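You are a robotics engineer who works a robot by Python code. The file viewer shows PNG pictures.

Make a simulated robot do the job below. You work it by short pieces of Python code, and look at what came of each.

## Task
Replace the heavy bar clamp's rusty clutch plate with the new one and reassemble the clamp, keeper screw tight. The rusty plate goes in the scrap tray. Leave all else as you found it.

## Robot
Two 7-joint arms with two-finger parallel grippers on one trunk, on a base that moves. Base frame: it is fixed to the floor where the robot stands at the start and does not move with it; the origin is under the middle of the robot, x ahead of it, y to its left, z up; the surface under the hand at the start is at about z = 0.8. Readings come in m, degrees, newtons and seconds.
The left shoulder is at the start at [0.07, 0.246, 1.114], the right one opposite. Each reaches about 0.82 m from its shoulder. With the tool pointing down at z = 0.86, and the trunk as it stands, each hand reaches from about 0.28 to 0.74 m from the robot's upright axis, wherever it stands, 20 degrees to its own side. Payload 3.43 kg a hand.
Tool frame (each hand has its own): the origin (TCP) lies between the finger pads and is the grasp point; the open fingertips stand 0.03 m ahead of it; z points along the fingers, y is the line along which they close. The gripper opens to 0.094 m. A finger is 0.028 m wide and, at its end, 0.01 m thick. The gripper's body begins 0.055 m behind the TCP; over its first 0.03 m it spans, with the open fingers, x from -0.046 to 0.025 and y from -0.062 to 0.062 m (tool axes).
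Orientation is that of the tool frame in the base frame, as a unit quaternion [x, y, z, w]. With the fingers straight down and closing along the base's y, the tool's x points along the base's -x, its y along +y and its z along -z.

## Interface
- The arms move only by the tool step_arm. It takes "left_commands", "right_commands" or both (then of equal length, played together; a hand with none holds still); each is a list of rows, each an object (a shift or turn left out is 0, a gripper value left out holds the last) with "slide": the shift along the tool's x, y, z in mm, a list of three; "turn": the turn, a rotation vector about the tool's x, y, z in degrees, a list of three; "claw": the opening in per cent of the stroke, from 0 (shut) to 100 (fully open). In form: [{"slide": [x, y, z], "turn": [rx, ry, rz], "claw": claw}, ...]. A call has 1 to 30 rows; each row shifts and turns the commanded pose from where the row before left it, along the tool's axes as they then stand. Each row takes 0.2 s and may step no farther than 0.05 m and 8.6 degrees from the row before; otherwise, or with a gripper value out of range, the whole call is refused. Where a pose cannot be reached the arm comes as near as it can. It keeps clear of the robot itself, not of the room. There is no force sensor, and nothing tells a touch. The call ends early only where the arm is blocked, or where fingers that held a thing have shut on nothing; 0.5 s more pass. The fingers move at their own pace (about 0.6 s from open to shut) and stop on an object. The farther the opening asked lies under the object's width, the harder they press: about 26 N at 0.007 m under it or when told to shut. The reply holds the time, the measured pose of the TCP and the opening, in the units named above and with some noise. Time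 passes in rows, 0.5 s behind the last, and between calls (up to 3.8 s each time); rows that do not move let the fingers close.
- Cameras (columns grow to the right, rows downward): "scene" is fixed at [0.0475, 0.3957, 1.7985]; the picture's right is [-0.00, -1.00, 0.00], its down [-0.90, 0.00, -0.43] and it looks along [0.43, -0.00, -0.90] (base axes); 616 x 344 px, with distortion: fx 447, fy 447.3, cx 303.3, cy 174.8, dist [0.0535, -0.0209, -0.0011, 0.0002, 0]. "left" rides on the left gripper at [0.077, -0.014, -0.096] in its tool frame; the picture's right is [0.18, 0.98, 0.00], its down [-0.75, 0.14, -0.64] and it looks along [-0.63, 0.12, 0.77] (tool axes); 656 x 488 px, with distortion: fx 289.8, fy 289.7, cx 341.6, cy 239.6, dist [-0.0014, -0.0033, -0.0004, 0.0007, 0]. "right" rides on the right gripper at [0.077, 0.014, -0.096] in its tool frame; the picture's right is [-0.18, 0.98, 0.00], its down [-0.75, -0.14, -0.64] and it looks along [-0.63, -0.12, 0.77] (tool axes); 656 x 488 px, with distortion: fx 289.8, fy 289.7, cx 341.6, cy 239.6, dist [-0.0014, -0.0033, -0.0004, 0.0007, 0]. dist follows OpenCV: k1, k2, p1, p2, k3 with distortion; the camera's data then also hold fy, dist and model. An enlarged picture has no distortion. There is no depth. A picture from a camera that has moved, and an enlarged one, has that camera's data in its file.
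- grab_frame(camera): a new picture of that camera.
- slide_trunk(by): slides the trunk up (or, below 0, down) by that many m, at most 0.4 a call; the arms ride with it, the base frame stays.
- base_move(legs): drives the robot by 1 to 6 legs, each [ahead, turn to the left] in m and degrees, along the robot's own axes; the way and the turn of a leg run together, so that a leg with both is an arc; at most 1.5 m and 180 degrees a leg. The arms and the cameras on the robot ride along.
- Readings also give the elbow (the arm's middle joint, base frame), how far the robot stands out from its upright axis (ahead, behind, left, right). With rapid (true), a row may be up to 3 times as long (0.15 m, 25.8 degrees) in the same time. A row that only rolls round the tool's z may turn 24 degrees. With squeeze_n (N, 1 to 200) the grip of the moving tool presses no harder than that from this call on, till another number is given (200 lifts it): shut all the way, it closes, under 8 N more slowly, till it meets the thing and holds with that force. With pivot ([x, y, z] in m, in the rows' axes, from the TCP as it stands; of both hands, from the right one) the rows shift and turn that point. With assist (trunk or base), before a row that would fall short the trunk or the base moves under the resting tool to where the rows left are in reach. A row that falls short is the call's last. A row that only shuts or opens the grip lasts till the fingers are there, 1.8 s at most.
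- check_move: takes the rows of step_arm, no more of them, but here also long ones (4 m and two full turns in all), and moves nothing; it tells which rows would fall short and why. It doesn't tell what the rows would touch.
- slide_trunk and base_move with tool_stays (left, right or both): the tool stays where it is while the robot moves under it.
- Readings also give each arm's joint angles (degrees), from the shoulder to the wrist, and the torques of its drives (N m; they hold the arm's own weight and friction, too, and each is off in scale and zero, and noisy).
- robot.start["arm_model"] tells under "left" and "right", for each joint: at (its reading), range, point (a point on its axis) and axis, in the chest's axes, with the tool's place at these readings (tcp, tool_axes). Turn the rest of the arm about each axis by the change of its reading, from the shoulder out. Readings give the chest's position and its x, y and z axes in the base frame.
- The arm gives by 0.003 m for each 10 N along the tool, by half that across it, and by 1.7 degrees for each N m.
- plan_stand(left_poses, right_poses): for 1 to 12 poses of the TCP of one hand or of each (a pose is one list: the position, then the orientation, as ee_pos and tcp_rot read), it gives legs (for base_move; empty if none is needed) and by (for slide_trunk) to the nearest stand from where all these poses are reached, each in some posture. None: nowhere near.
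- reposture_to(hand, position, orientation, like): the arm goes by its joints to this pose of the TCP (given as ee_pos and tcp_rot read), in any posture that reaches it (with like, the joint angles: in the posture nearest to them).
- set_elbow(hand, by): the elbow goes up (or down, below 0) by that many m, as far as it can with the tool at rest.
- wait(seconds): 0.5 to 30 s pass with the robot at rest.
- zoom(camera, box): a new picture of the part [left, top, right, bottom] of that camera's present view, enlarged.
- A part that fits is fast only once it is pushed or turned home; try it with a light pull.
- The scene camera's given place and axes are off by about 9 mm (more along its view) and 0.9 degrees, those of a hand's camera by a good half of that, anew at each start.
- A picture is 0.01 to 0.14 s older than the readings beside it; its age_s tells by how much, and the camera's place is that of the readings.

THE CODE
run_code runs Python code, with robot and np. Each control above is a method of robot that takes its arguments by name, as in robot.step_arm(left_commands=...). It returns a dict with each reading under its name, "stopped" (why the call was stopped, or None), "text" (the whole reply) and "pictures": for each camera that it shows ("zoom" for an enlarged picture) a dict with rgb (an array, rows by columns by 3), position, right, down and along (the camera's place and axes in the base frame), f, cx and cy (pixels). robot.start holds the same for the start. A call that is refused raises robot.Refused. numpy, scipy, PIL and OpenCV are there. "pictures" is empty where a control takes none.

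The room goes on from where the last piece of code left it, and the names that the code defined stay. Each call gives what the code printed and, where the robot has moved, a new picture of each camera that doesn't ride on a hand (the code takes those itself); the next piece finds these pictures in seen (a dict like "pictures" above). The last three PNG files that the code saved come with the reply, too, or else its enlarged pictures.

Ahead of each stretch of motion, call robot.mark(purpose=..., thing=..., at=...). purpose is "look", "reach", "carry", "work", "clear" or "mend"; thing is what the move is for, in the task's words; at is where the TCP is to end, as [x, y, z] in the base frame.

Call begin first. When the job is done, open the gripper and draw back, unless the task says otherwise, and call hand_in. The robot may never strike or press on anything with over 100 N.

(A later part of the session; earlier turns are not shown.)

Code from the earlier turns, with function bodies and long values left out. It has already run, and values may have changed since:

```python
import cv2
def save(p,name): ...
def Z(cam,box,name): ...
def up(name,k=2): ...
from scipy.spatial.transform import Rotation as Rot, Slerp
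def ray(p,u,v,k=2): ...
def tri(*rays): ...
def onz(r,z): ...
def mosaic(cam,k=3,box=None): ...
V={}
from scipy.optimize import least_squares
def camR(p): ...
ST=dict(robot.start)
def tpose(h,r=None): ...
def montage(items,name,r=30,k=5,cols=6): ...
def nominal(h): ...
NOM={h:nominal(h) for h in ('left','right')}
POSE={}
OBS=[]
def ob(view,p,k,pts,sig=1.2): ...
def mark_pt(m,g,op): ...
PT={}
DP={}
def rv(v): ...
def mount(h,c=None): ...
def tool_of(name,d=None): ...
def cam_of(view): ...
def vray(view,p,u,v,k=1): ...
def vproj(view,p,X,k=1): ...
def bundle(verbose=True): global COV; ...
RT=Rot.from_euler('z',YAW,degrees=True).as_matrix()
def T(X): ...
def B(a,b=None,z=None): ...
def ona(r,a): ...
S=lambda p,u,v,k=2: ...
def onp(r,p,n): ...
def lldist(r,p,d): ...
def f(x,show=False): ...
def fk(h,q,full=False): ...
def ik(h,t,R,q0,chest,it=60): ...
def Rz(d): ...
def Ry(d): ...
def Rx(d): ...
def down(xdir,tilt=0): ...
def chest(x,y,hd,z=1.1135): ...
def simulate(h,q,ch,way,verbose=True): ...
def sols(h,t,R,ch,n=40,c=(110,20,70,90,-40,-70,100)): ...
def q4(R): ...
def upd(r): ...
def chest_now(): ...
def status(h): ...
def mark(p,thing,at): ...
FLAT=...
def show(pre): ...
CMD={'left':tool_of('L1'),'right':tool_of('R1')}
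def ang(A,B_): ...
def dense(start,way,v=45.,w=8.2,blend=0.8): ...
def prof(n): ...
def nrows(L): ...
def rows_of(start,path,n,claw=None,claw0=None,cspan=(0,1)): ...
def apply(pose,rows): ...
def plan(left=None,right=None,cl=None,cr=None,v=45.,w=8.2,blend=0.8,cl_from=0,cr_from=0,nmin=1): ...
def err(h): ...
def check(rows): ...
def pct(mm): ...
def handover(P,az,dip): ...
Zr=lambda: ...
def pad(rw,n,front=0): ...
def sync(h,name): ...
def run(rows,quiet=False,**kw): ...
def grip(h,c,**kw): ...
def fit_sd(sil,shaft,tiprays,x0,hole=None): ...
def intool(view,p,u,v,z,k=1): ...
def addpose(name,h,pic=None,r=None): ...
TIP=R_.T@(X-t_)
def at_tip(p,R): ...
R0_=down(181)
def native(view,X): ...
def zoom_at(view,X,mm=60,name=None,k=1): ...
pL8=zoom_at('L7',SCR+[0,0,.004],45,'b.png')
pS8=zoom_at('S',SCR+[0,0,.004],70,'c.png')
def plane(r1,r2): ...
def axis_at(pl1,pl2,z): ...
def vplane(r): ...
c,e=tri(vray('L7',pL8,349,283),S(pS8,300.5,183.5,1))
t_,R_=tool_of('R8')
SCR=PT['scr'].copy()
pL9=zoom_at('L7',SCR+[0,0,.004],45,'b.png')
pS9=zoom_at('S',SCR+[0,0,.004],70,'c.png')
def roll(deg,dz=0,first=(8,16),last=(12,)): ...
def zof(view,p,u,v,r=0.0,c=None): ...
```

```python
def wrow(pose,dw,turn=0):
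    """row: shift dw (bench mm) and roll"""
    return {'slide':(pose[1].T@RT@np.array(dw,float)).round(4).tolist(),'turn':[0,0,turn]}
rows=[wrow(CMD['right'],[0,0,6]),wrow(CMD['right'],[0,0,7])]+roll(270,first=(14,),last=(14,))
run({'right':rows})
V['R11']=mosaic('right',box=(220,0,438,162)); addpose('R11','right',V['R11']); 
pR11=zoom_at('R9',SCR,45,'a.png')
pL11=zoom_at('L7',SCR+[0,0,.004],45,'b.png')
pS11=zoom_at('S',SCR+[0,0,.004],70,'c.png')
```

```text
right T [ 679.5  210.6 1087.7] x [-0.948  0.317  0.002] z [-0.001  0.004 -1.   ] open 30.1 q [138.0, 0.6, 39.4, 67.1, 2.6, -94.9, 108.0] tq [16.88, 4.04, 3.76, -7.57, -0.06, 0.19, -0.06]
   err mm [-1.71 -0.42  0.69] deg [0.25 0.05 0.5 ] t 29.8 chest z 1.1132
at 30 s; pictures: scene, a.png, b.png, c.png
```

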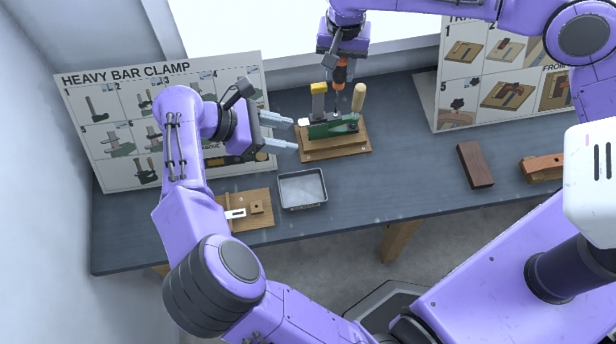

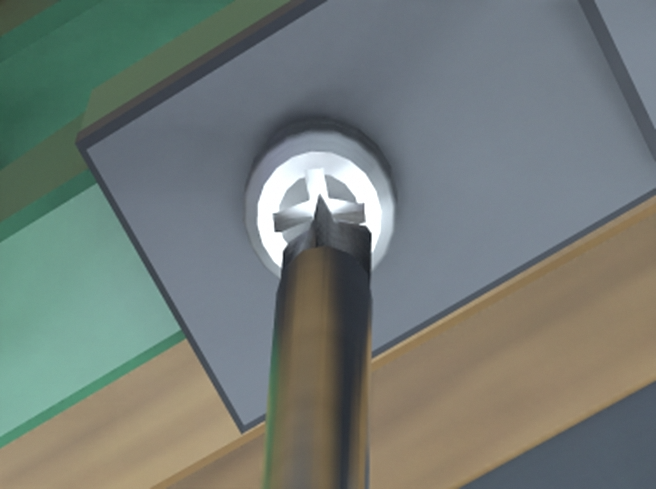

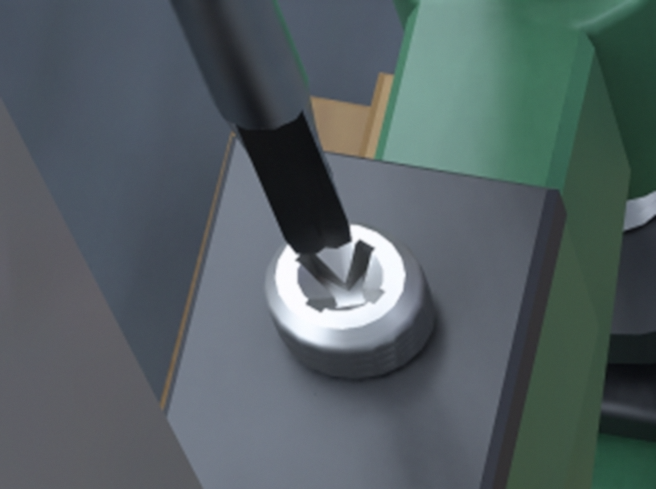

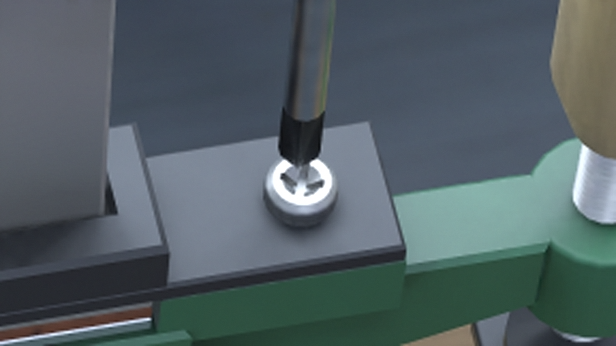

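```python
def meas(pL,pS,scL,scS,shL,shS):
    c,e=tri(vray('L7',pL,*scL),S(pS,*scS,1)); print('screw',T(c).round(2),e.round(2))
    a=axis_at(vplane(vray('L7',pL,*scL)),vplane(S(pS,*scS,1)),c[2])
    print('shaft-screw',T(axis_at(vplane(vray('L7',pL,*shL)),vplane(S(pS,*shS,1)),c[2])-a).round(2)); return c
c=meas(pL11,pS11,(340,276),(302,179),(262,100),(304.5,100))
print(T(onz(S(pS8,372,126,1),.909)),T(onz(S(pS11,369,123,1),.909)),T(onz(vray('L7',pL8,557,188),.909)),T(onz(vray('L7',pL11,546,187),.909)))
print('jointz',zof('S',pS11,303,120,.0025,c),zof('L7',pL11,274,127,.0025,c))
```

```text
screw [682.06 210.77 913.13] [0.09 0.09]
shaft-screw [-0.43  0.93  0.  ]
[692.0247 197.8064 909.    ] [692.6242 198.1301 909.    ] [670.3387 197.9039 909.    ] [671.1083 197.978  909.    ]
jointz 932.2095789167416 932.3428730892892
at 30 s; pictures: none, as the robot has not moved
```

```python
def stroke(deg,dn=9.0,upm=9.7,shift=(0,0),back=True):
    p=CMD['right']
    rows=[wrow(p,[shift[0],shift[1],-dn*0.4]),wrow(p,[0,0,-dn*0.4]),wrow(p,[0,0,-dn*0.2])]+roll(deg,first=(6,16),last=(13,))
    run({'right':rows},quiet=True); tq=ST['right_joint torques']; e=err('right'); print('end',e[0].round(1),e[1].round(1),tq[3],tq[6])
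    if back:
        p=CMD['right']
        run({'right':[wrow(p,[0,0,upm*0.5]),wrow(p,[0,0,upm*0.5])]+roll(-deg,first=(14,),last=(21,))},quiet=True)
def look3():
    global pR,pL,pS
    pR=zoom_at('R9',SCR,45); pL=zoom_at('L7',SCR+[0,0,.006],50); pS=zoom_at('S',SCR+[0,0,.006],70)
    save(pR,'a.png');save(pL,'b.png');save(pS,'c.png')
mark('work','keeper screw',CMD['right'][0]-[0,0,.009])
stroke(-270,shift=(0.6,-0.6)); stroke(-270)
status('right'); look3()
```

```text
end [-2.5 -0.5  2.7] [ 0.5 -0.6  0.4] 0.54 -0.13
end [-0.2  1.6  3.3] [ 0.2 -0.6  0.1] 0.42 -0.12
right T [ 680.5  210.  1088.6] x [-0.948  0.317 -0.006] z [ 0.006  0.    -1.   ] open 30.1 q [139.5, -1.4, 35.9, 67.0, 5.9, -93.8, 105.6] tq [16.5, 4.82, 2.95, -7.38, -0.24, 0.15, -0.15]
at 44 s; pictures: scene, a.png, b.png, c.png
```

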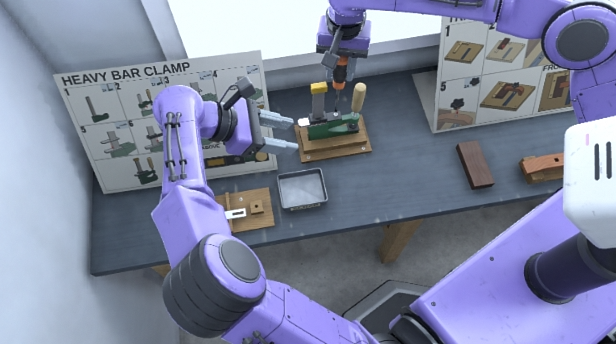

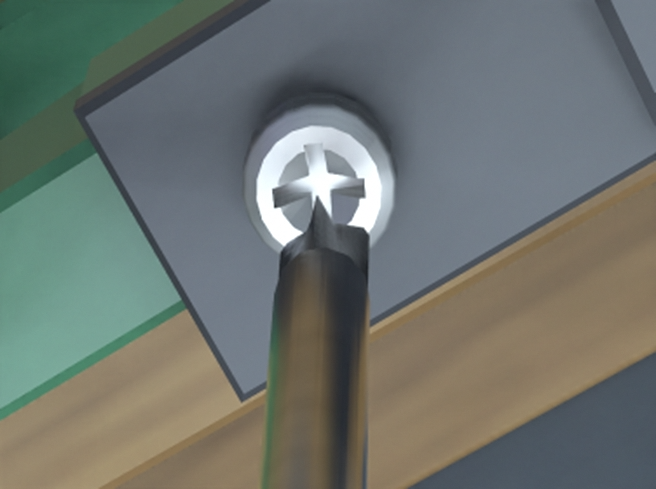

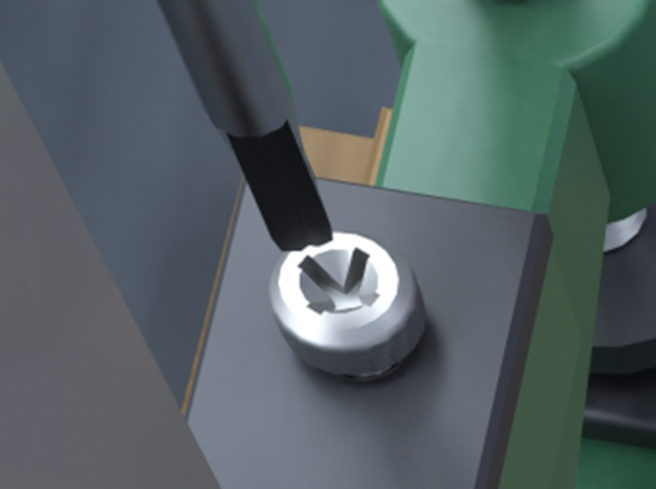

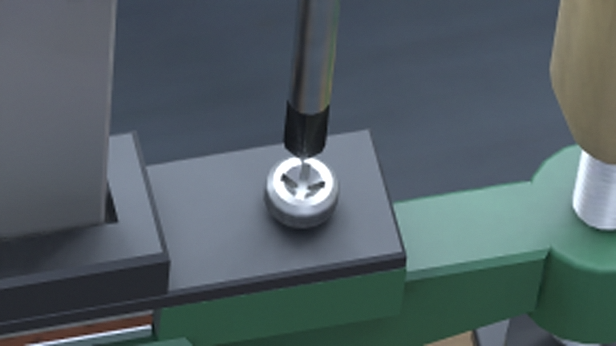

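```python
c=meas(pL,pS,(338.5,280),(303,180),(246,100),(311,80))
kc=T(onz(S(pS,369,130,1),.909)); print(kc,T(onz(vray('L7',pL,535,213),.909)))
print('head z from scene, axis by keeper', zof('S',pS8,300.5,183.5,0,B(681.4,211.1,0)),zof('S',pS11,302,179,0,B(681.9,211.1,0)),zof('S',pS,303,180,0,B(681.9,211.1,0)))
print(ST['text'][-160:]); print(err('right'))
```

```text
screw [682.21 210.69 914.75] [0.13 0.13]
shaft-screw [ 1.14 -0.05  0.  ]
[692.8488 198.0814 909.    ] [671.0304 198.0397 909.    ]
head z from scene, axis by keeper 913.1848421139214 913.6762902215844 915.6015320460166
 [0.632, 0.272, 0.441, 0.311]
chest position: [0.1486, 0.0481, 1.1135]
chest axes: [[0.8065, 0.5913, -0.0004], [-0.5913, 0.8065, 0.0001], [0.0004, 0.0001, 1.0]]
(array([-1.2965, -0.3296,  0.1907]), array([ 0.0201, -0.3619,  0.5046]))
at 44 s; pictures: none, as the robot has not moved
```

```python
stroke(-270,upm=9.75,shift=(-0.5,0.1)); stroke(-270,upm=9.75); stroke(-270,upm=9.75)
status('right'); look3()
```

```text
end [-1.2  0.8  1.6] [ 0.4 -0.5  0.4] -0.41 -0.15
end [-0.9 -0.4  2.3] [ 0.4 -0.3  0.2] -0.21 -0.14
end [-0.1  0.5  2.2] [ 0.2 -0.4  0.2] -0.62 -0.11
right T [ 681.7  210.8 1091. ] x [-0.948  0.319 -0.004] z [ 0.004 -0.001 -1.   ] open 30.1 q [140.9, -3.1, 33.2, 66.7, 9.4, -93.7, 103.8] tq [16.55, 5.04, 2.36, -7.27, -0.18, 0.2, -0.06]
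at 66 s; pictures: scene, a.png, b.png, c.png
```

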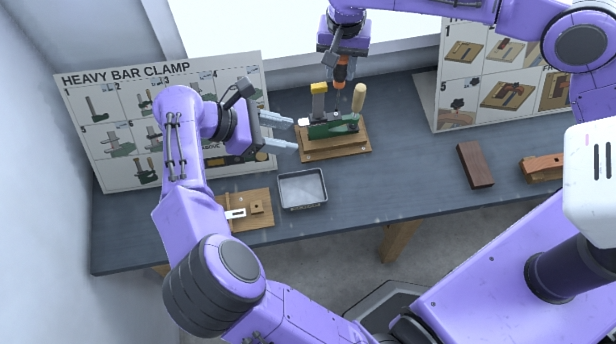

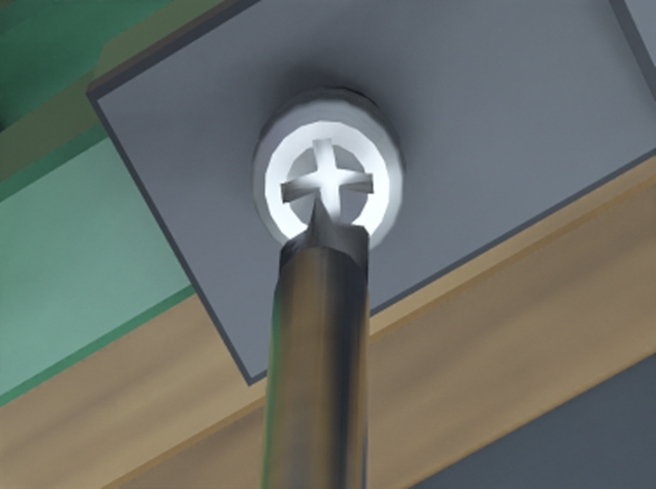

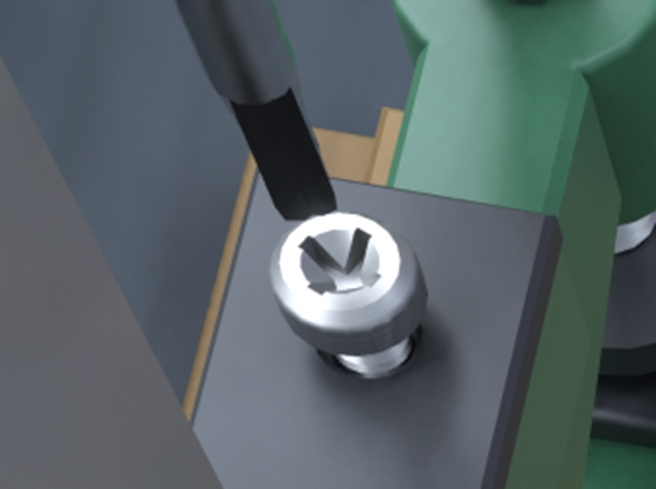

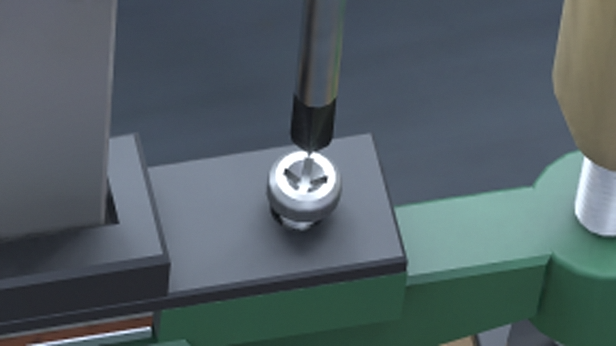

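```python
c=meas(pL,pS,(339.5,260),(305,175),(251,70),(319,80))
def lift(upm=9.75):
    p=CMD['right']; run({'right':[wrow(p,[0,0,upm*0.5]),wrow(p,[0,0,upm*0.5])]},quiet=True)
def windback(deg=270): run({'right':roll(deg,first=(14,),last=(21,))},quiet=True)
stroke(-270,upm=9.75,shift=(-0.8,0.2)); stroke(-270,back=False); lift()
status('right'); look3()
```

```text
screw [681.4  210.69 917.36] [0.07 0.07]
shaft-screw [ 1.14 -1.01  0.  ]
end [-1.6  2.1  1.8] [ 0.1 -0.6  0.2] -0.48 -0.14
end [-0.5  1.6  2.3] [ 0.1 -0.4  0.3] -1.13 -0.13
right T [ 679.7  210.6 1091.5] x [0.322 0.947 0.002] z [ 0.004  0.    -1.   ] open 30.1 q [105.6, 14.5, 95.6, 66.9, -31.6, -131.8, -123.8] tq [18.35, 0.69, 7.55, -1.17, -0.12, 0.05, -0.04]
at 77 s; pictures: scene, a.png, b.png, c.png
```

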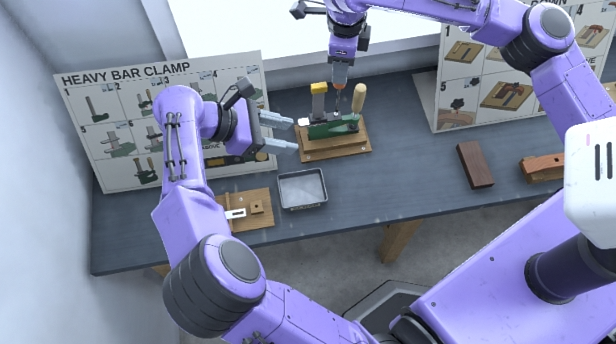

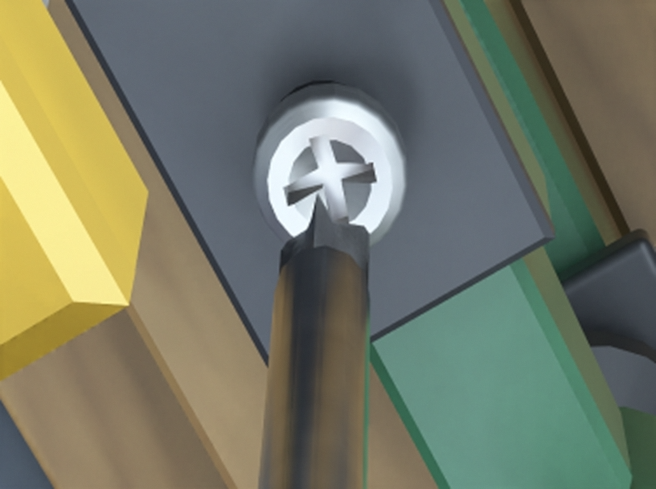

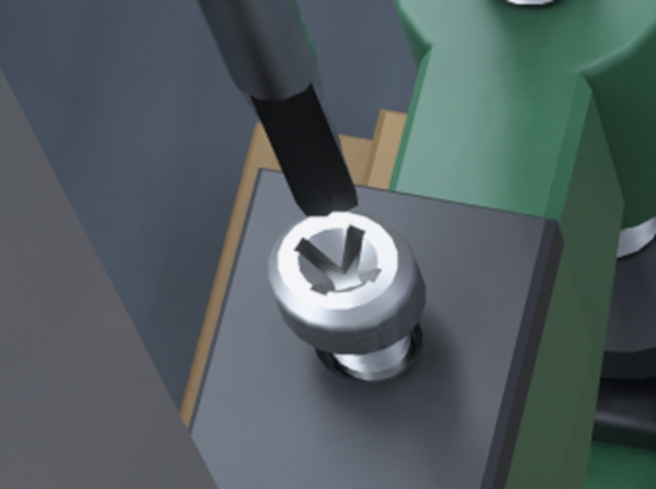

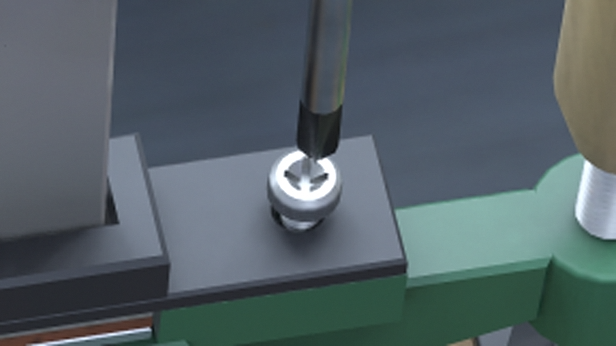

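```python
c=meas(pL,pS,(337.5,260),(305,174.5),(272,65),(325,80)); SCR_UP=c
pL_free,pS_free=pL,pS
RSCREW=CMD['right']
def visible(t,R,X):
    m,M=mount('right'); o=t+R@m; c=(X-o)@(R@M); u,v=c[0]/c[2]*289.8+341.6,c[1]/c[2]*289.8+239.6
    ok=c[2]>0 and 25<u<631 and 20<v<(330-u*0.065)-22
    if v>85 and 335-25-(v-85)*0.68<u<335+30+(v-85)*0.62: ok=False
    return ok,(u,v),o
targets=[B(681,296,905),B(681,211,912),B(681,253,1036),B(681,296,1036)]
res=[]
rng=np.random.default_rng(1)
for i in range(150000):
    t=B(rng.uniform(480,680),rng.uniform(-60,110),rng.uniform(990,1150)); xd=rng.uniform(200,400); tl_=rng.uniform(0,40); az=rng.uniform(0,140)
    R=RT@Rz(az)@Ry(-tl_)@Rz(-az)@RT.T@down(xd)
    tip=T(t+R@TIP)
    if tip[2]<860 or tip[0]>620 or tip[1]>130: continue
    vs=[visible(t,R,X) for X in targets]
    if not all(v[0] for v in vs): continue
    o=T(vs[0][2]); dv=o-[681,296,905]; dist=np.linalg.norm(dv); el=np.degrees(np.arcsin(dv[2]/dist)); azv=np.degrees(np.arctan2(-dv[0],-dv[1]))
    if azv<28 or o[1]>130: continue
    res.append((dist/100+el/20+(431-xd)/100+tl_/40,T(t).round(0),round(xd),round(tl_),round(az),o.round(0),round(dist),round(el),round(azv),tip.round(0),t,R))
res.sort(key=lambda r:r[0])
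for r_ in res[:8]: print(r_[:10],ik('right',r_[10],r_[11],[130,20,60,100,-20,-70,0],chest_now())[0].round(0))
```

```text
screw [681.58 210.64 917.22] [0.06 0.06]
shaft-screw [-0.51 -1.41  0.  ]
(np.float64(7.114182599166709), array([ 505.,   91., 1023.]), 300, 18, 42, array([ 507.,    6., 1097.]), 389, 30, 31, array([542., 126., 860.])) [155.  34.  53. 138. -47. -64.   6.]
(np.float64(7.240153609561494), array([ 508.,  103., 1025.]), 305, 22, 16, array([ 502.,   27., 1109.]), 382, 32, 34, array([569., 120., 866.])) [156.  24.  55. 134. -47. -69.   8.]
(np.float64(7.275302215914948), array([ 514.,   93., 1049.]), 301, 12, 40, array([ 521.,   13., 1128.]), 394, 35, 29, array([541., 117., 882.])) [153.  35.  56. 131. -36. -74.   1.]
(np.float64(7.28861216944371), array([ 518.,   97., 1027.]), 319, 29, 20, array([ 518.,   24., 1113.]), 379, 33, 31, array([594., 125., 877.])) [156.  27.  56. 139. -57. -69.   1.]
(np.float64(7.302447027509963), array([ 512.,   94., 1030.]), 305, 21, 17, array([ 507.,   18., 1113.]), 388, 32, 32, array([571., 113., 871.])) [157.  27.  55. 135. -46. -70.   7.]
(np.float64(7.3039993142863775), array([ 527.,  104., 1040.]), 320, 24, 14, array([ 533.,   38., 1131.]), 374, 37, 30, array([593., 121., 884.])) [153.  27.  58. 132. -48. -76.  -6.]
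(np.float64(7.328930952318884), array([ 489.,   79., 1032.]), 303, 20, 45, array([ 493.,   -8., 1103.]), 409, 29, 32, array([531., 122., 872.])) [158.  38.  55. 142. -48. -65.   7.]
(np.float64(7.329306070595466), array([ 519.,   74., 1021.]), 296, 26, 46, array([ 511.,  -20., 1082.]), 401, 26, 28, array([571., 130., 869.])) [160.  41.  47. 144. -61. -58.  13.]
at 77 s; pictures: none, as the robot has not moved
```

```python
def tilted(xd,tl_,az): return RT@Rz(az)@Ry(-tl_)@Rz(-az)@RT.T@down(xd)
PARK=(B(555,60,1050),tilted(290,14,55))
print([ (v[0],np.round(v[1])) for v in [visible(*PARK,X) for X in targets]],T(PARK[0]+PARK[1]@TIP),T(visible(*PARK,targets[0])[2]))
t,R=CMD['right']
rr=plan(right=[(t+B(-12,0,10),R,12),(B(590,195,1095),down(400)),PARK],blend=1.5)['right']
CAPC=(PT['cap_tnr']+PT['cap_tnl']+PT['cap_tfr']+PT['cap_tfl'])/4; print(T(CAPC))
Rcap=down(90)
p_cap=B(T(CAPC)[0],T(CAPC)[1],1021.0+30)
rl=plan(left=[(B(590,400,1105),down(200,-25)),(B(665,300,1100),down(115,-5)),(p_cap+[0,0,.028],Rcap)],blend=3)['left']
rows={'left':rl,'right':pad(rr,max(len(rl),len(rr)))}; print(len(rl),len(rr))
c=robot.check_move(left_commands=rows['left'],right_commands=rows['right']); print(c['text'])
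a_,b_=CMD['left'],CMD['right']
for i,(x,y) in enumerate(zip(rows['left'],rows['right'])):
    a_=apply(a_,[x]);b_=apply(b_,[y])
    if i%2==0: print(i,T(a_[0]).round(0),T(a_[0]+a_[1]@NOM['left'][0]).round(0),'|',T(b_[0]).round(0),T(b_[0]+b_[1]@NOM['right'][0]).round(0),T(b_[0]+b_[1]@TIP).round(0))
```

```text
[(False, array([237., 242.])), (np.True_, array([225., 200.])), (False, array([175., 321.])), (False, array([187., 337.]))] [578.1712  94.3721 884.645 ] [ 551.8466  -26.7694 1122.1018]
[ 681.0891  253.738  1034.6314]
25 21
every row is in reach
0 [ 561.  358. 1070.] [ 575.  389. 1189.] | [ 677.  211. 1095.] [ 716.  279. 1191.] [677. 210. 925.]
2 [ 567.  366. 1077.] [ 579.  384. 1199.] | [ 652.  207. 1101.] [ 698.  271. 1196.] [652. 207. 930.]
4 [ 573.  376. 1085.] [ 580.  379. 1208.] | [ 612.  199. 1097.] [ 674.  248. 1193.] [612. 199. 927.]
6 [ 580.  385. 1093.] [ 577.  376. 1216.] | [ 588.  186. 1092.] [ 661.  215. 1188.] [586. 189. 922.]
8 [ 586.  393. 1100.] [ 572.  375. 1221.] | [ 583.  167. 1086.] [ 661.  171. 1181.] [581. 177. 916.]
10 [ 596.  390. 1104.] [ 568.  372. 1223.] | [ 578.  148. 1079.] [ 655.  127. 1173.] [577. 164. 910.]
12 [ 609.  374. 1104.] [ 570.  367. 1221.] | [ 573.  129. 1073.] [ 643.   84. 1165.] [575. 152. 904.]
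14 [ 623.  356. 1103.] [ 576.  364. 1217.] | [ 568.  110. 1067.] [ 624.   45. 1155.] [574. 138. 899.]
16 [ 637.  337. 1102.] [ 587.  361. 1212.] | [ 563.   91. 1060.] [ 600.    9. 1145.] [575. 123. 893.]
18 [ 651.  319. 1101.] [ 603.  359. 1207.] | [ 558.   71. 1054.] [ 573.  -20. 1135.] [577. 106. 888.]
20 [ 664.  298. 1097.] [ 623.  354. 1200.] | [ 555.   60. 1050.] [ 556.  -35. 1129.] [578.  94. 885.]
22 [ 675.  271. 1087.] [ 649.  342. 1185.] | [ 555.   60. 1050.] [ 556.  -35. 1129.] [578.  94. 885.]
24 [ 681.  254. 1079.] [ 667.  331. 1175.] | [ 555.   60. 1050.] [ 556.  -35. 1129.] [578.  94. 885.]
at 77 s; pictures: scene
```

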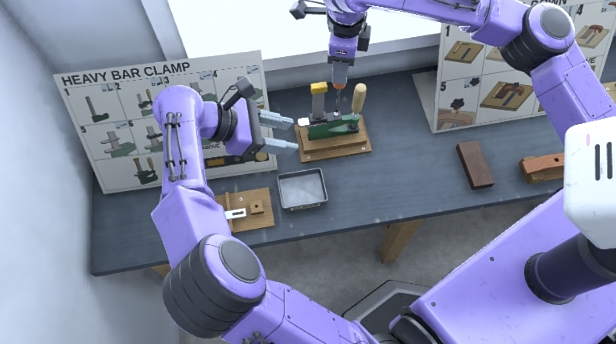

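```python
for pos,xd,tl_,az in [((545,55,1045),305,26,50),((540,55,1045),310,28,55),((540,50,1045),305,32,60),((545,55,1045),315,25,60)]:
    PARK=(B(pos),tilted(xd,tl_,az))
    print([ (bool(v[0]),np.round(v[1])) for v in [visible(*PARK,X) for X in targets]],T(PARK[0]+PARK[1]@TIP).round(0),T(visible(*PARK,targets[0])[2]).round(0))
    simulate('right',ST['right_joint angles'],chest_now(),[('m',B(590,195,1095),down(400)),('park',)+PARK])
```

```text
[(True, array([228., 189.])), (True, array([227., 145.])), (True, array([142., 249.])), (True, array([151., 266.]))] [592. 113. 892.] [ 549.  -38. 1109.]
right m [ 115.   20.   87.   88.  -26. -119.  -86.] err 0.0 elbow [ 583. -137. 1234.]
right park [132.  61.  73. 142. -59. -85.   6.] err 0.0 elbow [ 537. -341. 1217.]
[(True, array([218., 167.])), (True, array([219., 122.])), (True, array([125., 223.])), (True, array([134., 241.]))] [585. 121. 894.] [ 550.  -39. 1106.]
right m [ 115.   20.   87.   88.  -26. -119.  -86.] err 0.0 elbow [ 583. -137. 1234.]
right park [129.  64.  76. 144. -61. -84.   1.] err 2.3 elbow [ 536. -350. 1204.]
[(True, array([235., 162.])), (True, array([230., 119.])), (True, array([154., 224.])), (True, array([164., 239.]))] [585. 129. 900.] [ 546.  -51. 1096.]
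right m [ 115.   20.   87.   88.  -26. -119.  -86.] err 0.0 elbow [ 583. -137. 1234.]
right park [126.  70.  78. 144. -64. -80.   3.] err 27.1 elbow [ 526. -371. 1183.]
[(True, array([197., 161.])), (True, array([201., 115.])), (True, array([ 97., 219.])), (True, array([104., 238.]))] [580. 118. 890.] [ 565.  -35. 1110.]
right m [ 115.   20.   87.   88.  -26. -119.  -86.] err 0.0 elbow [ 583. -137. 1234.]
right park [128.  64.  76. 141. -56. -85.  -7.] err 0.0 elbow [ 538. -348. 1203.]
at 77 s; pictures: none, as the robot has not moved
```

```python
PARK=(B(560,65,1055),tilted(308,20,62))
print([ (bool(v[0]),np.round(v[1])) for v in [visible(*PARK,X) for X in targets]],T(PARK[0]+PARK[1]@TIP).round(0),T(visible(*PARK,targets[0])[2]).round(0))
t,R=CMD['right']
rr=plan(right=[(t+B(-12,0,10),R,12),(B(590,195,1097),down(402)),PARK],blend=1.5)['right']
rows={'left':rl,'right':pad(rr,max(len(rl),len(rr)))}
c=robot.check_move(left_commands=rows['left'],right_commands=rows['right']); print(c['text'])
if 'every row' in c['text']:
    mark('reach','end cap',p_cap)
    run(rows)
    V['L12']=mosaic('left',box=(110,0,546,320)); addpose('L12','left',V['L12']); save(V['L12'],'a.png')
    V['R12']=mosaic('right',box=(0,0,436,320)); addpose('R12','right',V['R12']); save(V['R12'],'b.png')
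```

```text
[(True, array([209., 186.])), (True, array([212., 139.])), (True, array([128., 253.])), (True, array([134., 272.]))] [587. 117. 895.] [ 577.  -24. 1123.]
every row is in reach
left T [ 680.4  255.6 1076.4] x [0.001 1.    0.002] z [-0.004  0.002 -1.   ] open 45.4 q [112.0, 2.0, 79.8, 51.7, -26.4, -119.5, -25.1] tq [18.46, 2.41, 6.26, -2.73, -0.15, 0.13, -0.03]
   err mm [-0.68  1.84 -2.6 ] deg [ 0.11  0.23 -0.05] t 82.9 chest z 1.1147
right T [ 560.6   64.4 1053.6] x [ 0.63  -0.765 -0.135] z [ 0.166  0.303 -0.939] open 30.1 q [130.8, 58.2, 73.3, 133.8, -49.1, -86.8, -4.1] tq [9.85, -1.86, 7.25, -4.02, -0.38, 0.21, -0.13]
   err mm [ 0.6  -0.57 -1.4 ] deg [ 0.02 -0.37  0.15] t 82.9 chest z 1.1147
at 83 s; pictures: scene, a.png, b.png
```

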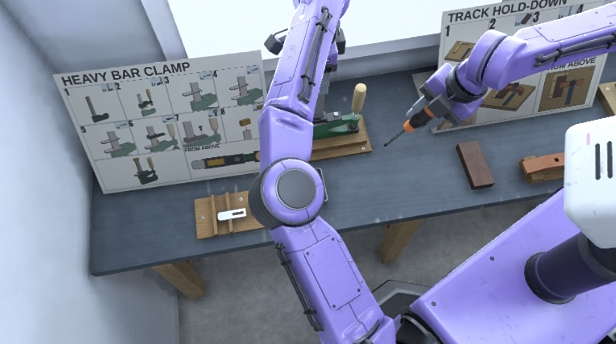

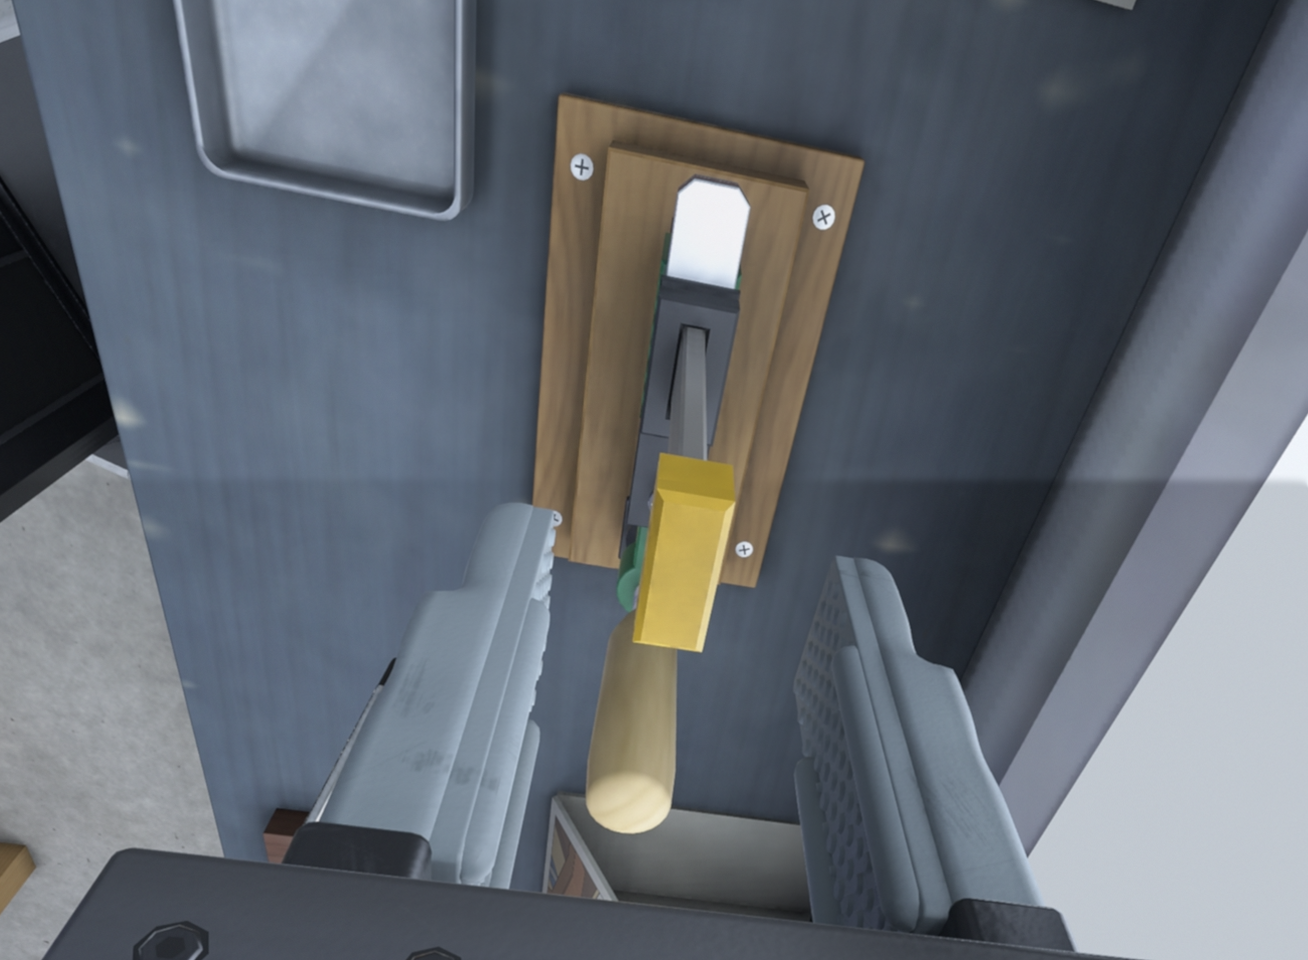

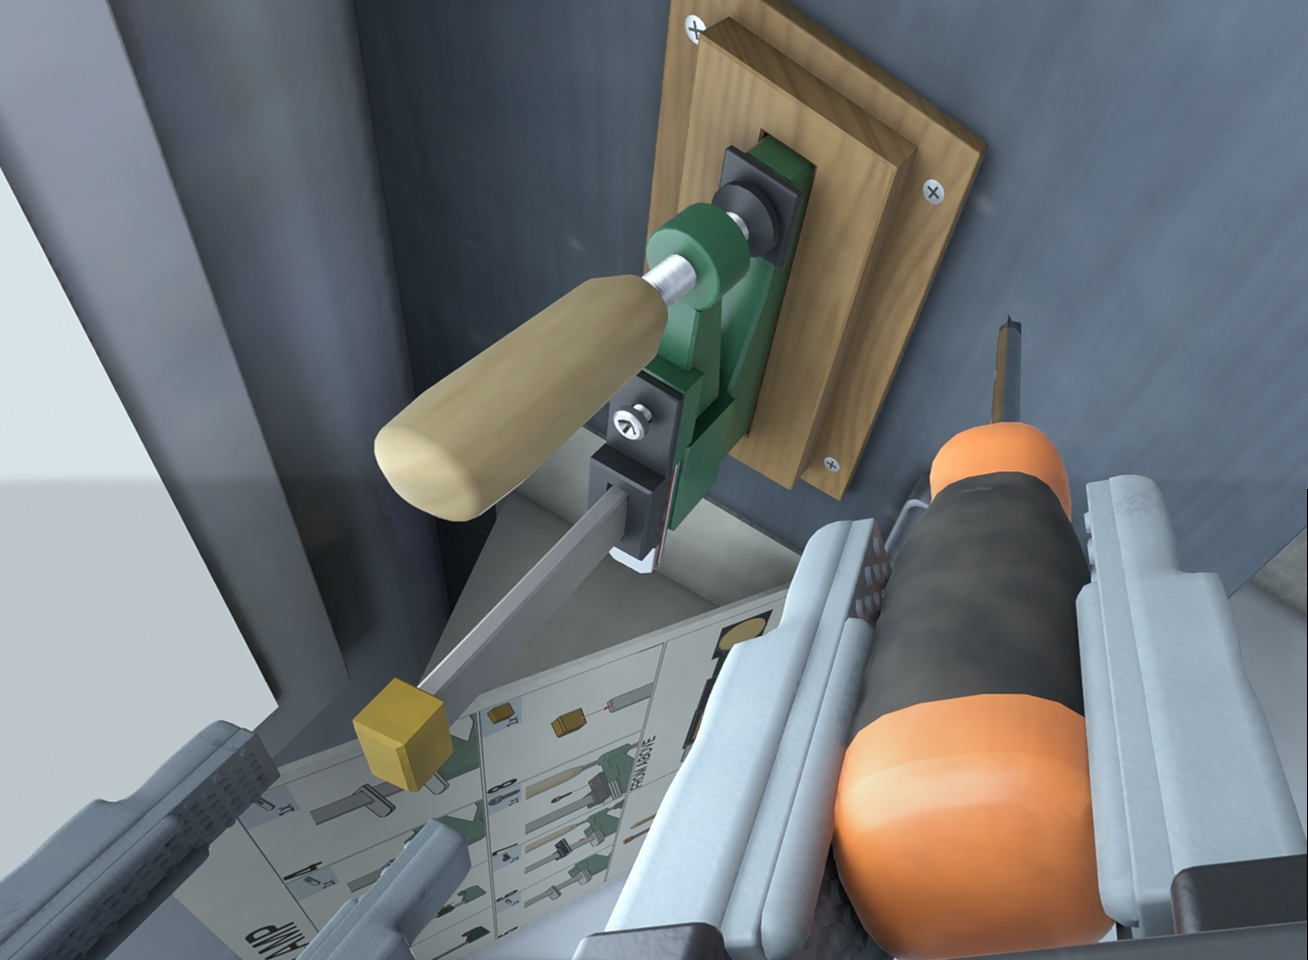

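```python
def ortho(view,p,c,half=7.,res=0.1,R=None):
    R=RT if R is None else R
    n=int(round(2*half/res))+1; g=np.linspace(-half,half,n)/1e3
    X=c+g[:,None,None]*R[:,0]+g[None,:,None]*R[:,1]
    uv=vproj(view,p,X).astype(np.float32)
    return cv2.remap(p['rgb'],uv[...,0],uv[...,1],cv2.INTER_CUBIC),X
def find_disc(view,p,c):
    im,X=ortho(view,p,c,9,0.1); im=im.astype(np.float32); bl=im[...,2]-0.55*im[...,0]
    yy,xx=np.mgrid[-55:56,-55:56]; rr_=np.hypot(xx,yy)*0.1
    tm=np.where((rr_>2.9)&(rr_<5.3),np.clip((4.0-rr_)/0.4,-1,1),0).astype(np.float32); m=((rr_>2.9)&(rr_<5.3)).astype(np.float32)
    sc=cv2.matchTemplate(bl,tm,cv2.TM_CCOEFF_NORMED,mask=m); sc=np.nan_to_num(sc,posinf=0,neginf=0)
    i,j=np.unravel_index(sc.argmax(),sc.shape); return vproj(view,p,X[i+55,j+55]),sc.max()
def auto(view,p=None,names=('cb_s1','cb_s2','cb_s3','cb_s4','st_s1','st_s2')):
    p=p or V[view]; got={}
    for n in names:
        if n not in PT: continue
        o,R=cam_of(view)
        if (PT[n]-o)@R[:,2]<0.02: continue
        u,v=vproj(view,p,PT[n]); H,W=p['rgb'].shape[:2]
        if 15<u<W-15 and 15<v<H-15:
            uv,sc=find_disc(view,p,PT[n])
            if sc>0.9: got[n]=tuple(uv)
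    ob(view,p,1,got,0.6*p['f']/870); return list(got)
def refine(view):
    """pose of one view alone, from the known points"""
    obs=[o for o in OBS if o[0]==view and o[1] in PT]; P=POSE[view]; m,M=mount(P['hand']); sp=np.array([.0004]*3+[np.radians(.1)]*3)
    def g(d):
        t,R=tool_of(view,d); o=t+R@m; Rc=R@M; r=[]
        for _,n,x,y,s_ in obs: c=(PT[n]-o)@Rc; r+=[(c[0]/c[2]-x)/s_,(c[1]/c[2]-y)/s_]
        return np.r_[r,d/sp*np.sqrt(P['n'])]
    s_=least_squares(g,np.zeros(6),x_scale=1e-3); DP[view]=s_.x; return round(s_.cost,1)
PT['cb_s4']=B(726.3,143.6,809.7); FLAT[4]+=['cb_s3','cb_s4']
for v in V:
    if v[0]!='S': print(v,auto(v),end=' ')
print(auto('S',V['S1']))
ob('L12',V['L12'],1,{'cb_nl':(559,97),'cb_fl':(864,161),'cb_fr':(755,587),'cap_bnl':(659,453),'cap_bfl':(733,464),'cap_tnr':(632.5,641),'cap_tfr':(702,652),'cap_tnl':(657,488),'cap_tfl':(735.5,500)},1.3)
ob('R12',V['R12'],1,{'cb_s2':(831.5,464.5),'cb_nl':(838,500),'cblk_nl':(790,490),'cblk_nr':(895,167),'cap_bnr':(444,701),'cap_tfr':(353,722),'cap_tnr':(403,745),'cap_tnl':(418,790),'cap_bnl':(454,749)},1.5)
bundle(); show(('cap','cb_s','st_s'))
for h,n in (('left','L12'),('right','R12')): print(T(tool_of(n)[0]),T(tool_of(n)[0]-CMD[h][0]),np.degrees(Rot.from_matrix(tool_of(n)[1]@CMD[h][1].T).as_rotvec())@RT)
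```

```text
L0 ['cb_s2', 'st_s1', 'st_s2'] R0 ['cb_s1'] L1 ['cb_s2', 'st_s1'] R1 ['cb_s1', 'cb_s2', 'st_s1', 'st_s2'] L2 ['cb_s1'] R2 ['cb_s2', 'cb_s4'] L3 [] L4 ['cb_s1', 'cb_s2'] R4 ['cb_s1', 'cb_s2', 'st_s1', 'st_s2'] R5 ['cb_s2', 'st_s1', 'st_s2'] L5 ['cb_s1'] R7 ['cb_s2', 'st_s1', 'st_s2'] L7 ['cb_s1'] R8 ['cb_s1', 'cb_s2'] R9 ['cb_s1', 'cb_s2'] R11 ['cb_s1', 'cb_s4'] L12 ['cb_s2', 'cb_s4'] R12 ['cb_s1', 'cb_s2'] ['cb_s1', 'cb_s2', 'st_s1', 'st_s2']
cost 112.6 dof 511 bad [('L2', '@L2:f+-', np.float64(2.7))]
left [ 2.63  0.27 -6.45  0.21 -0.23  0.41] +- [0.08 0.18 0.31 0.03 0.03 0.04]
right [ 3.66  0.33 10.83 -0.14  0.34 -0.51] +- [0.07 0.17 0.3  0.03 0.03 0.03]
scene [-0.85  7.04  0.27  0.61 -1.09 -1.01] +- [0.67 0.67 0.79 0.04 0.04 0.04]
g [ 13.79  29.91   0.9   24.56 -64.49  21.61  39.45]
st_s1 [525.8 558.4 806.3]; st_s2 [555.9 463.5 806.1]; cb_s1 [636.  143.5 810.1]; cb_s2 [636.  283.6 810. ]; cap_bnr [ 674.   237.3 1018.9]; cap_bnl [ 673.9  270.2 1018.9]; cap_tnr [ 673.9  237.2 1034.7]; cap_tnl [ 674.   270.2 1034.6]; cap_tfr [ 687.9  237.3 1034.7]; cap_tfl [ 688.   270.4 1034.5]; cb_s4 [726.  143.5 810. ]; cb_s3 [726.2 283.7 809.8]; 
[ 681.317   255.4276 1076.8732] [ 0.2276  1.6896 -2.1264] [ 0.1707  0.3131 -0.0046]
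[ 560.2997   64.3923 1054.2346] [ 0.299  -0.6077 -0.7651] [ 0.0299 -0.3472  0.1612]
at 83 s; pictures: none, as the robot has not moved
```

```python
sync('left','L12'); sync('right','R12')
p_cap=B(681.0,253.7,1051.0)
mark('reach','end cap',p_cap)
rows=plan(left=[(p_cap,Rcap,14)],cl=pct(26)); rows['left']+=[{'claw':0}]
run(rows)
def snapL(n,box=(220,0,438,244),name=None,k=3):
    V[n]=mosaic('left',k=k,box=box); addpose(n,'left',V[n]); a=auto(n); c=refine(n); 
    if a: a=auto(n); c=refine(n)
    t_,R_=tool_of(n); print(n,a,c,'TCP',T(t_).round(2),'err',T(t_-CMD['left'][0]).round(2),(np.degrees(Rot.from_matrix(R_@CMD['left'][1].T).as_rotvec())@RT).round(2))
    if name: save(V[n],name)
snapL('L13',name='a.png')
mark('work','end cap',p_cap+[0,0,.008])
run(plan(left=[(p_cap+[0,0,.008],Rcap,3)]))
snapL('L14',name='b.png')
pR14=Z('right',[60,20,360,290],'c.png')
```

```text
left T [ 681.4  252.6 1052.2] x [ 0.001  1.    -0.   ] z [ 0.003 -0.    -1.   ] open 13.4 q [110.4, 3.4, 78.8, 55.7, -30.0, -114.4, -26.0] tq [19.5, 3.35, 6.45, -2.74, -0.14, -0.14, -0.05]
   err mm [ 0.44 -1.09  1.2 ] deg [-0.02 -0.16 -0.05] t 84.1 chest z 1.1147
L13 ['cb_s1', 'cb_s2', 'cb_s3'] 1.0 TCP [ 681.44  252.31 1052.2 ] err [ 0.44 -1.39  1.2 ] [ 0.02 -0.15  0.08]
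left T [ 680.1  253.3 1060.6] x [0.001 1.    0.001] z [ 0.002  0.001 -1.   ] open 13.2 q [111.1, 3.1, 78.8, 54.6, -28.7, -115.6, -25.9] tq [19.48, 2.66, 6.25, -2.74, -0.13, 0.06, 0.0]
   err mm [-0.95 -0.4   1.6 ] deg [ 0.07 -0.09 -0.05] t 85.5 chest z 1.1147
L14 ['cb_s1', 'cb_s2', 'cb_s3'] 2.1 TCP [ 681.24  253.01 1060.5 ] err [ 0.24 -0.69  1.5 ] [ 0.08 -0.1   0.03]
at 85 s; pictures: scene, a.png, b.png, c.png
```

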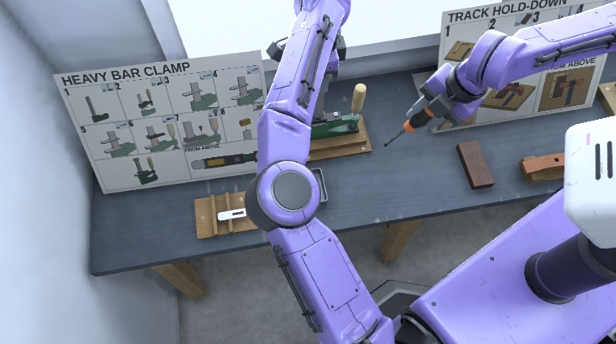

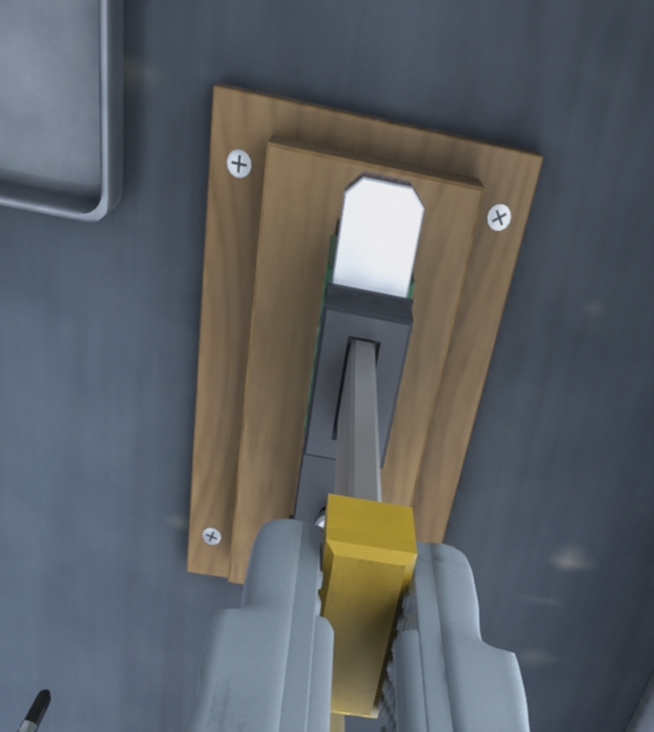

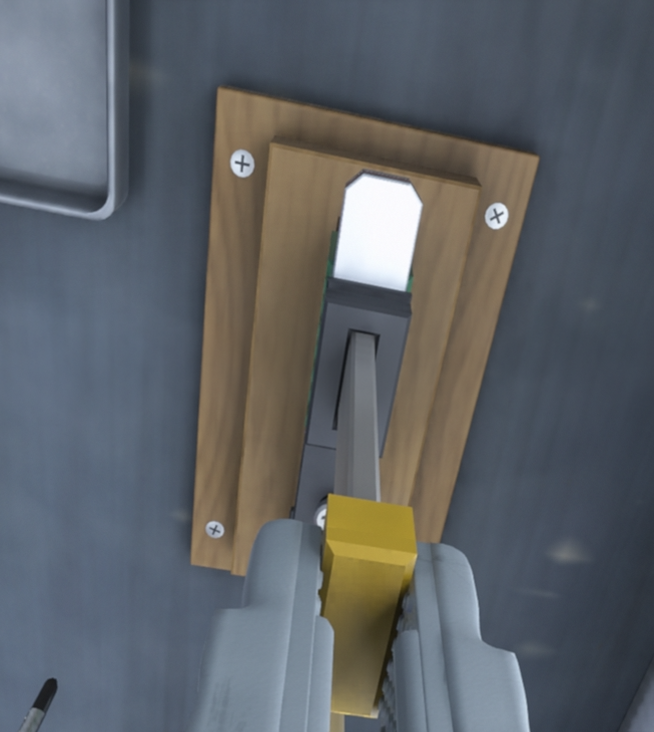

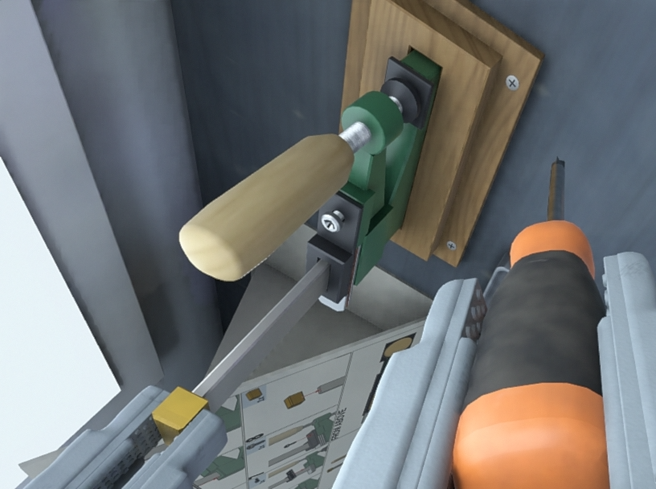

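```python
sync('left','L14'); CAP_ON=tool_of('L13')
p_capdown=B(555,228,831.0)
t,R=CMD['left']
rows=plan(left=[(t+B(0,0,20),R,12),(B(590,235,1060),Rcap),(p_capdown+B(0,0,20),Rcap),(p_capdown+B(0,0,4),Rcap,9),(p_capdown,Rcap,2.5)],blend=1.0)
c=robot.check_move(left_commands=rows['left']); print(len(rows['left']),c['text'])
def trace(h,rows,pt=np.zeros(3)):
    ps=CMD[h]; out=[]
    for rw in rows[h]: ps=apply(ps,[rw]); out.append(T(ps[0]+ps[1]@pt).round(0).astype(int).tolist())
    print(out)
trace('left',rows)
if 'every row' in c['text']:
    mark('carry','end cap',p_capdown)
    run(rows)
    snapL('L15',box=(220,0,656,320),name='a.png')
    V['R15']=mosaic('right',box=(60,100,278,262),k=3); save(V['R15'],'b.png')
```

```text
14 every row is in reach
[[681, 253, 1065], [681, 253, 1074], [662, 249, 1076], [621, 241, 1067], [590, 235, 1047], [581, 233, 1007], [574, 232, 964], [567, 230, 922], [560, 229, 880], [555, 228, 850], [555, 228, 840], [555, 228, 834], [555, 228, 832], [555, 228, 831]]
left T [556.2 227.9 835.2] x [0.001 1.    0.001] z [ 0.004  0.001 -1.   ] open 13.2 q [94.8, 21.4, 70.4, 99.1, -64.0, -84.9, -13.4] tq [13.77, 0.66, 6.15, 0.59, 0.14, 0.24, 0.02]
   err mm [ 1.2  -0.11  4.2 ] deg [ 0.06 -0.25 -0.05] t 88.5 chest z 1.1152
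L15 [] 0.0 TCP [555.96 227.16 834.43] err [ 0.96 -0.84  3.43] [ 0.08 -0.32  0.05]
at 88 s; pictures: scene, a.png, b.png
```

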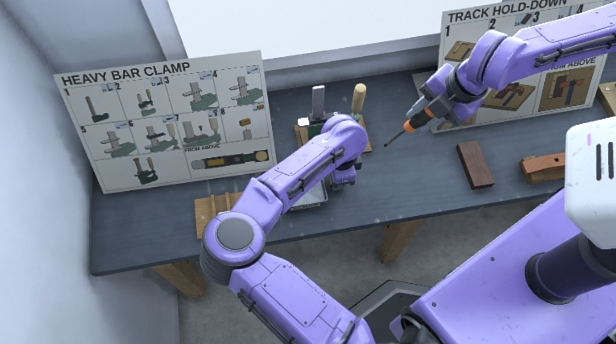

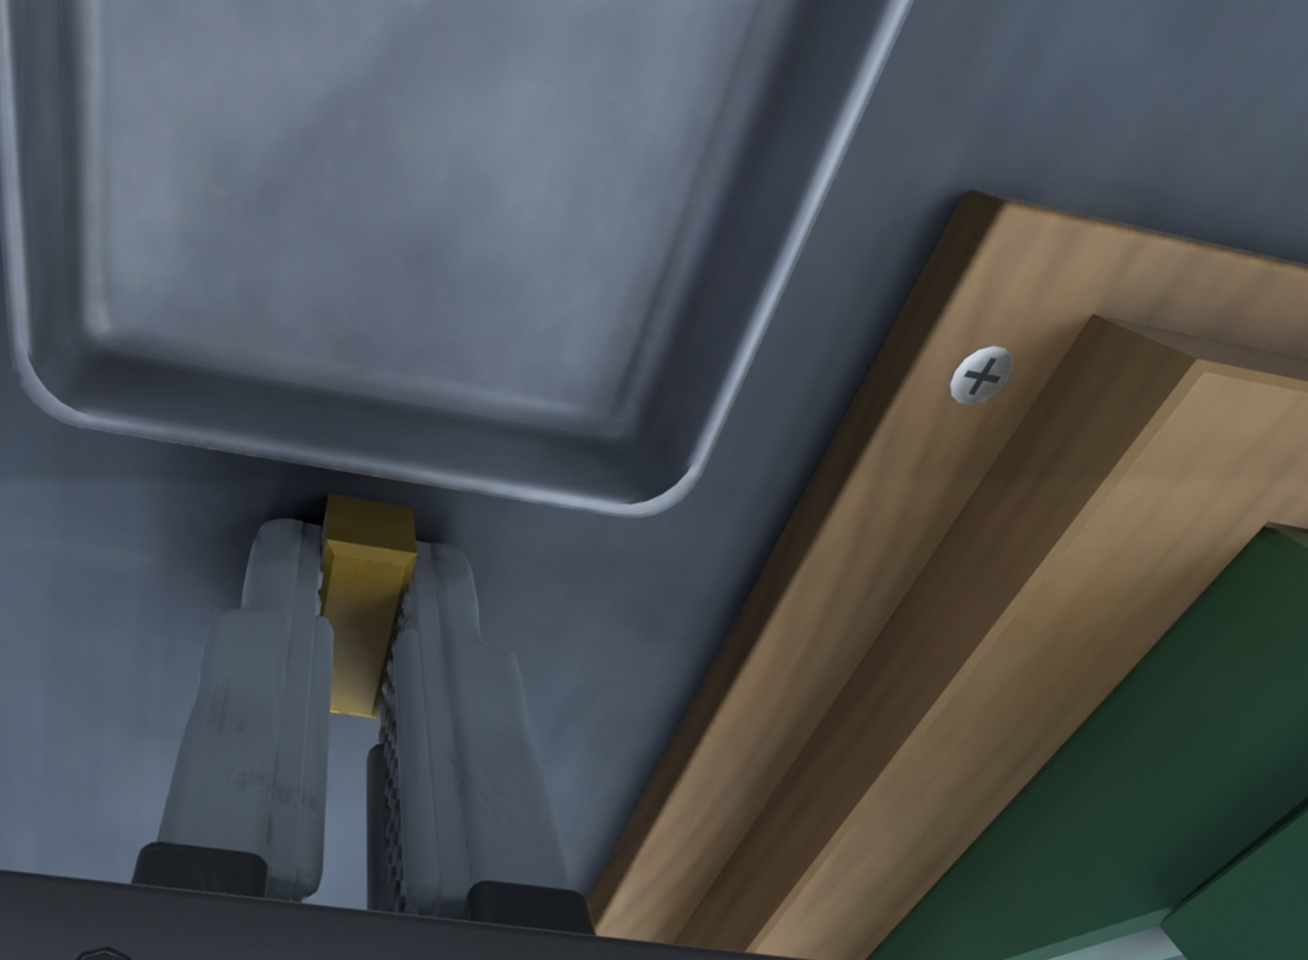

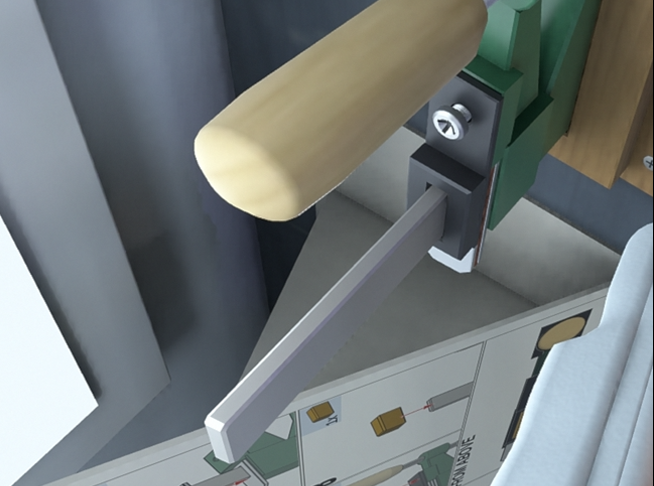

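```python
ob('L15',V['L15'],1,{'cb_s2':(982,375.5),'cb_nl':(1004,200)},2); print(refine('L15'),T(tool_of('L15')[0]),T(PT['cb_nl']))
print('table z',zof('L15',V['L15'],966,191,0,B(626,303.6,0)),'board top',zof('L15',V['L15'],1004,199,0,B(626,303.6,0)),'block foot',zof('L15',V['L15'],1094,315,0,B(646,293.6,0)),'block top',zof('L15',V['L15'],1197,359,0,B(646,293.6,0)))
pS15=zoom_at('S',B(681,253,1025),70,'a.png')
pR15=zoom_at('R12',B(681,253,1025),50,'b.png')
pS15b=zoom_at('S',B(555,228,810),120,'c.png')
```

```text
2.8 [555.5632 227.4763 834.0777] [626.357 303.453 809.591]
table z 801.2744788732196 board top 809.6554322233426 block foot 810.7352500718848 block top 829.3559239817591
at 88 s; pictures: a.png, b.png, c.png
```

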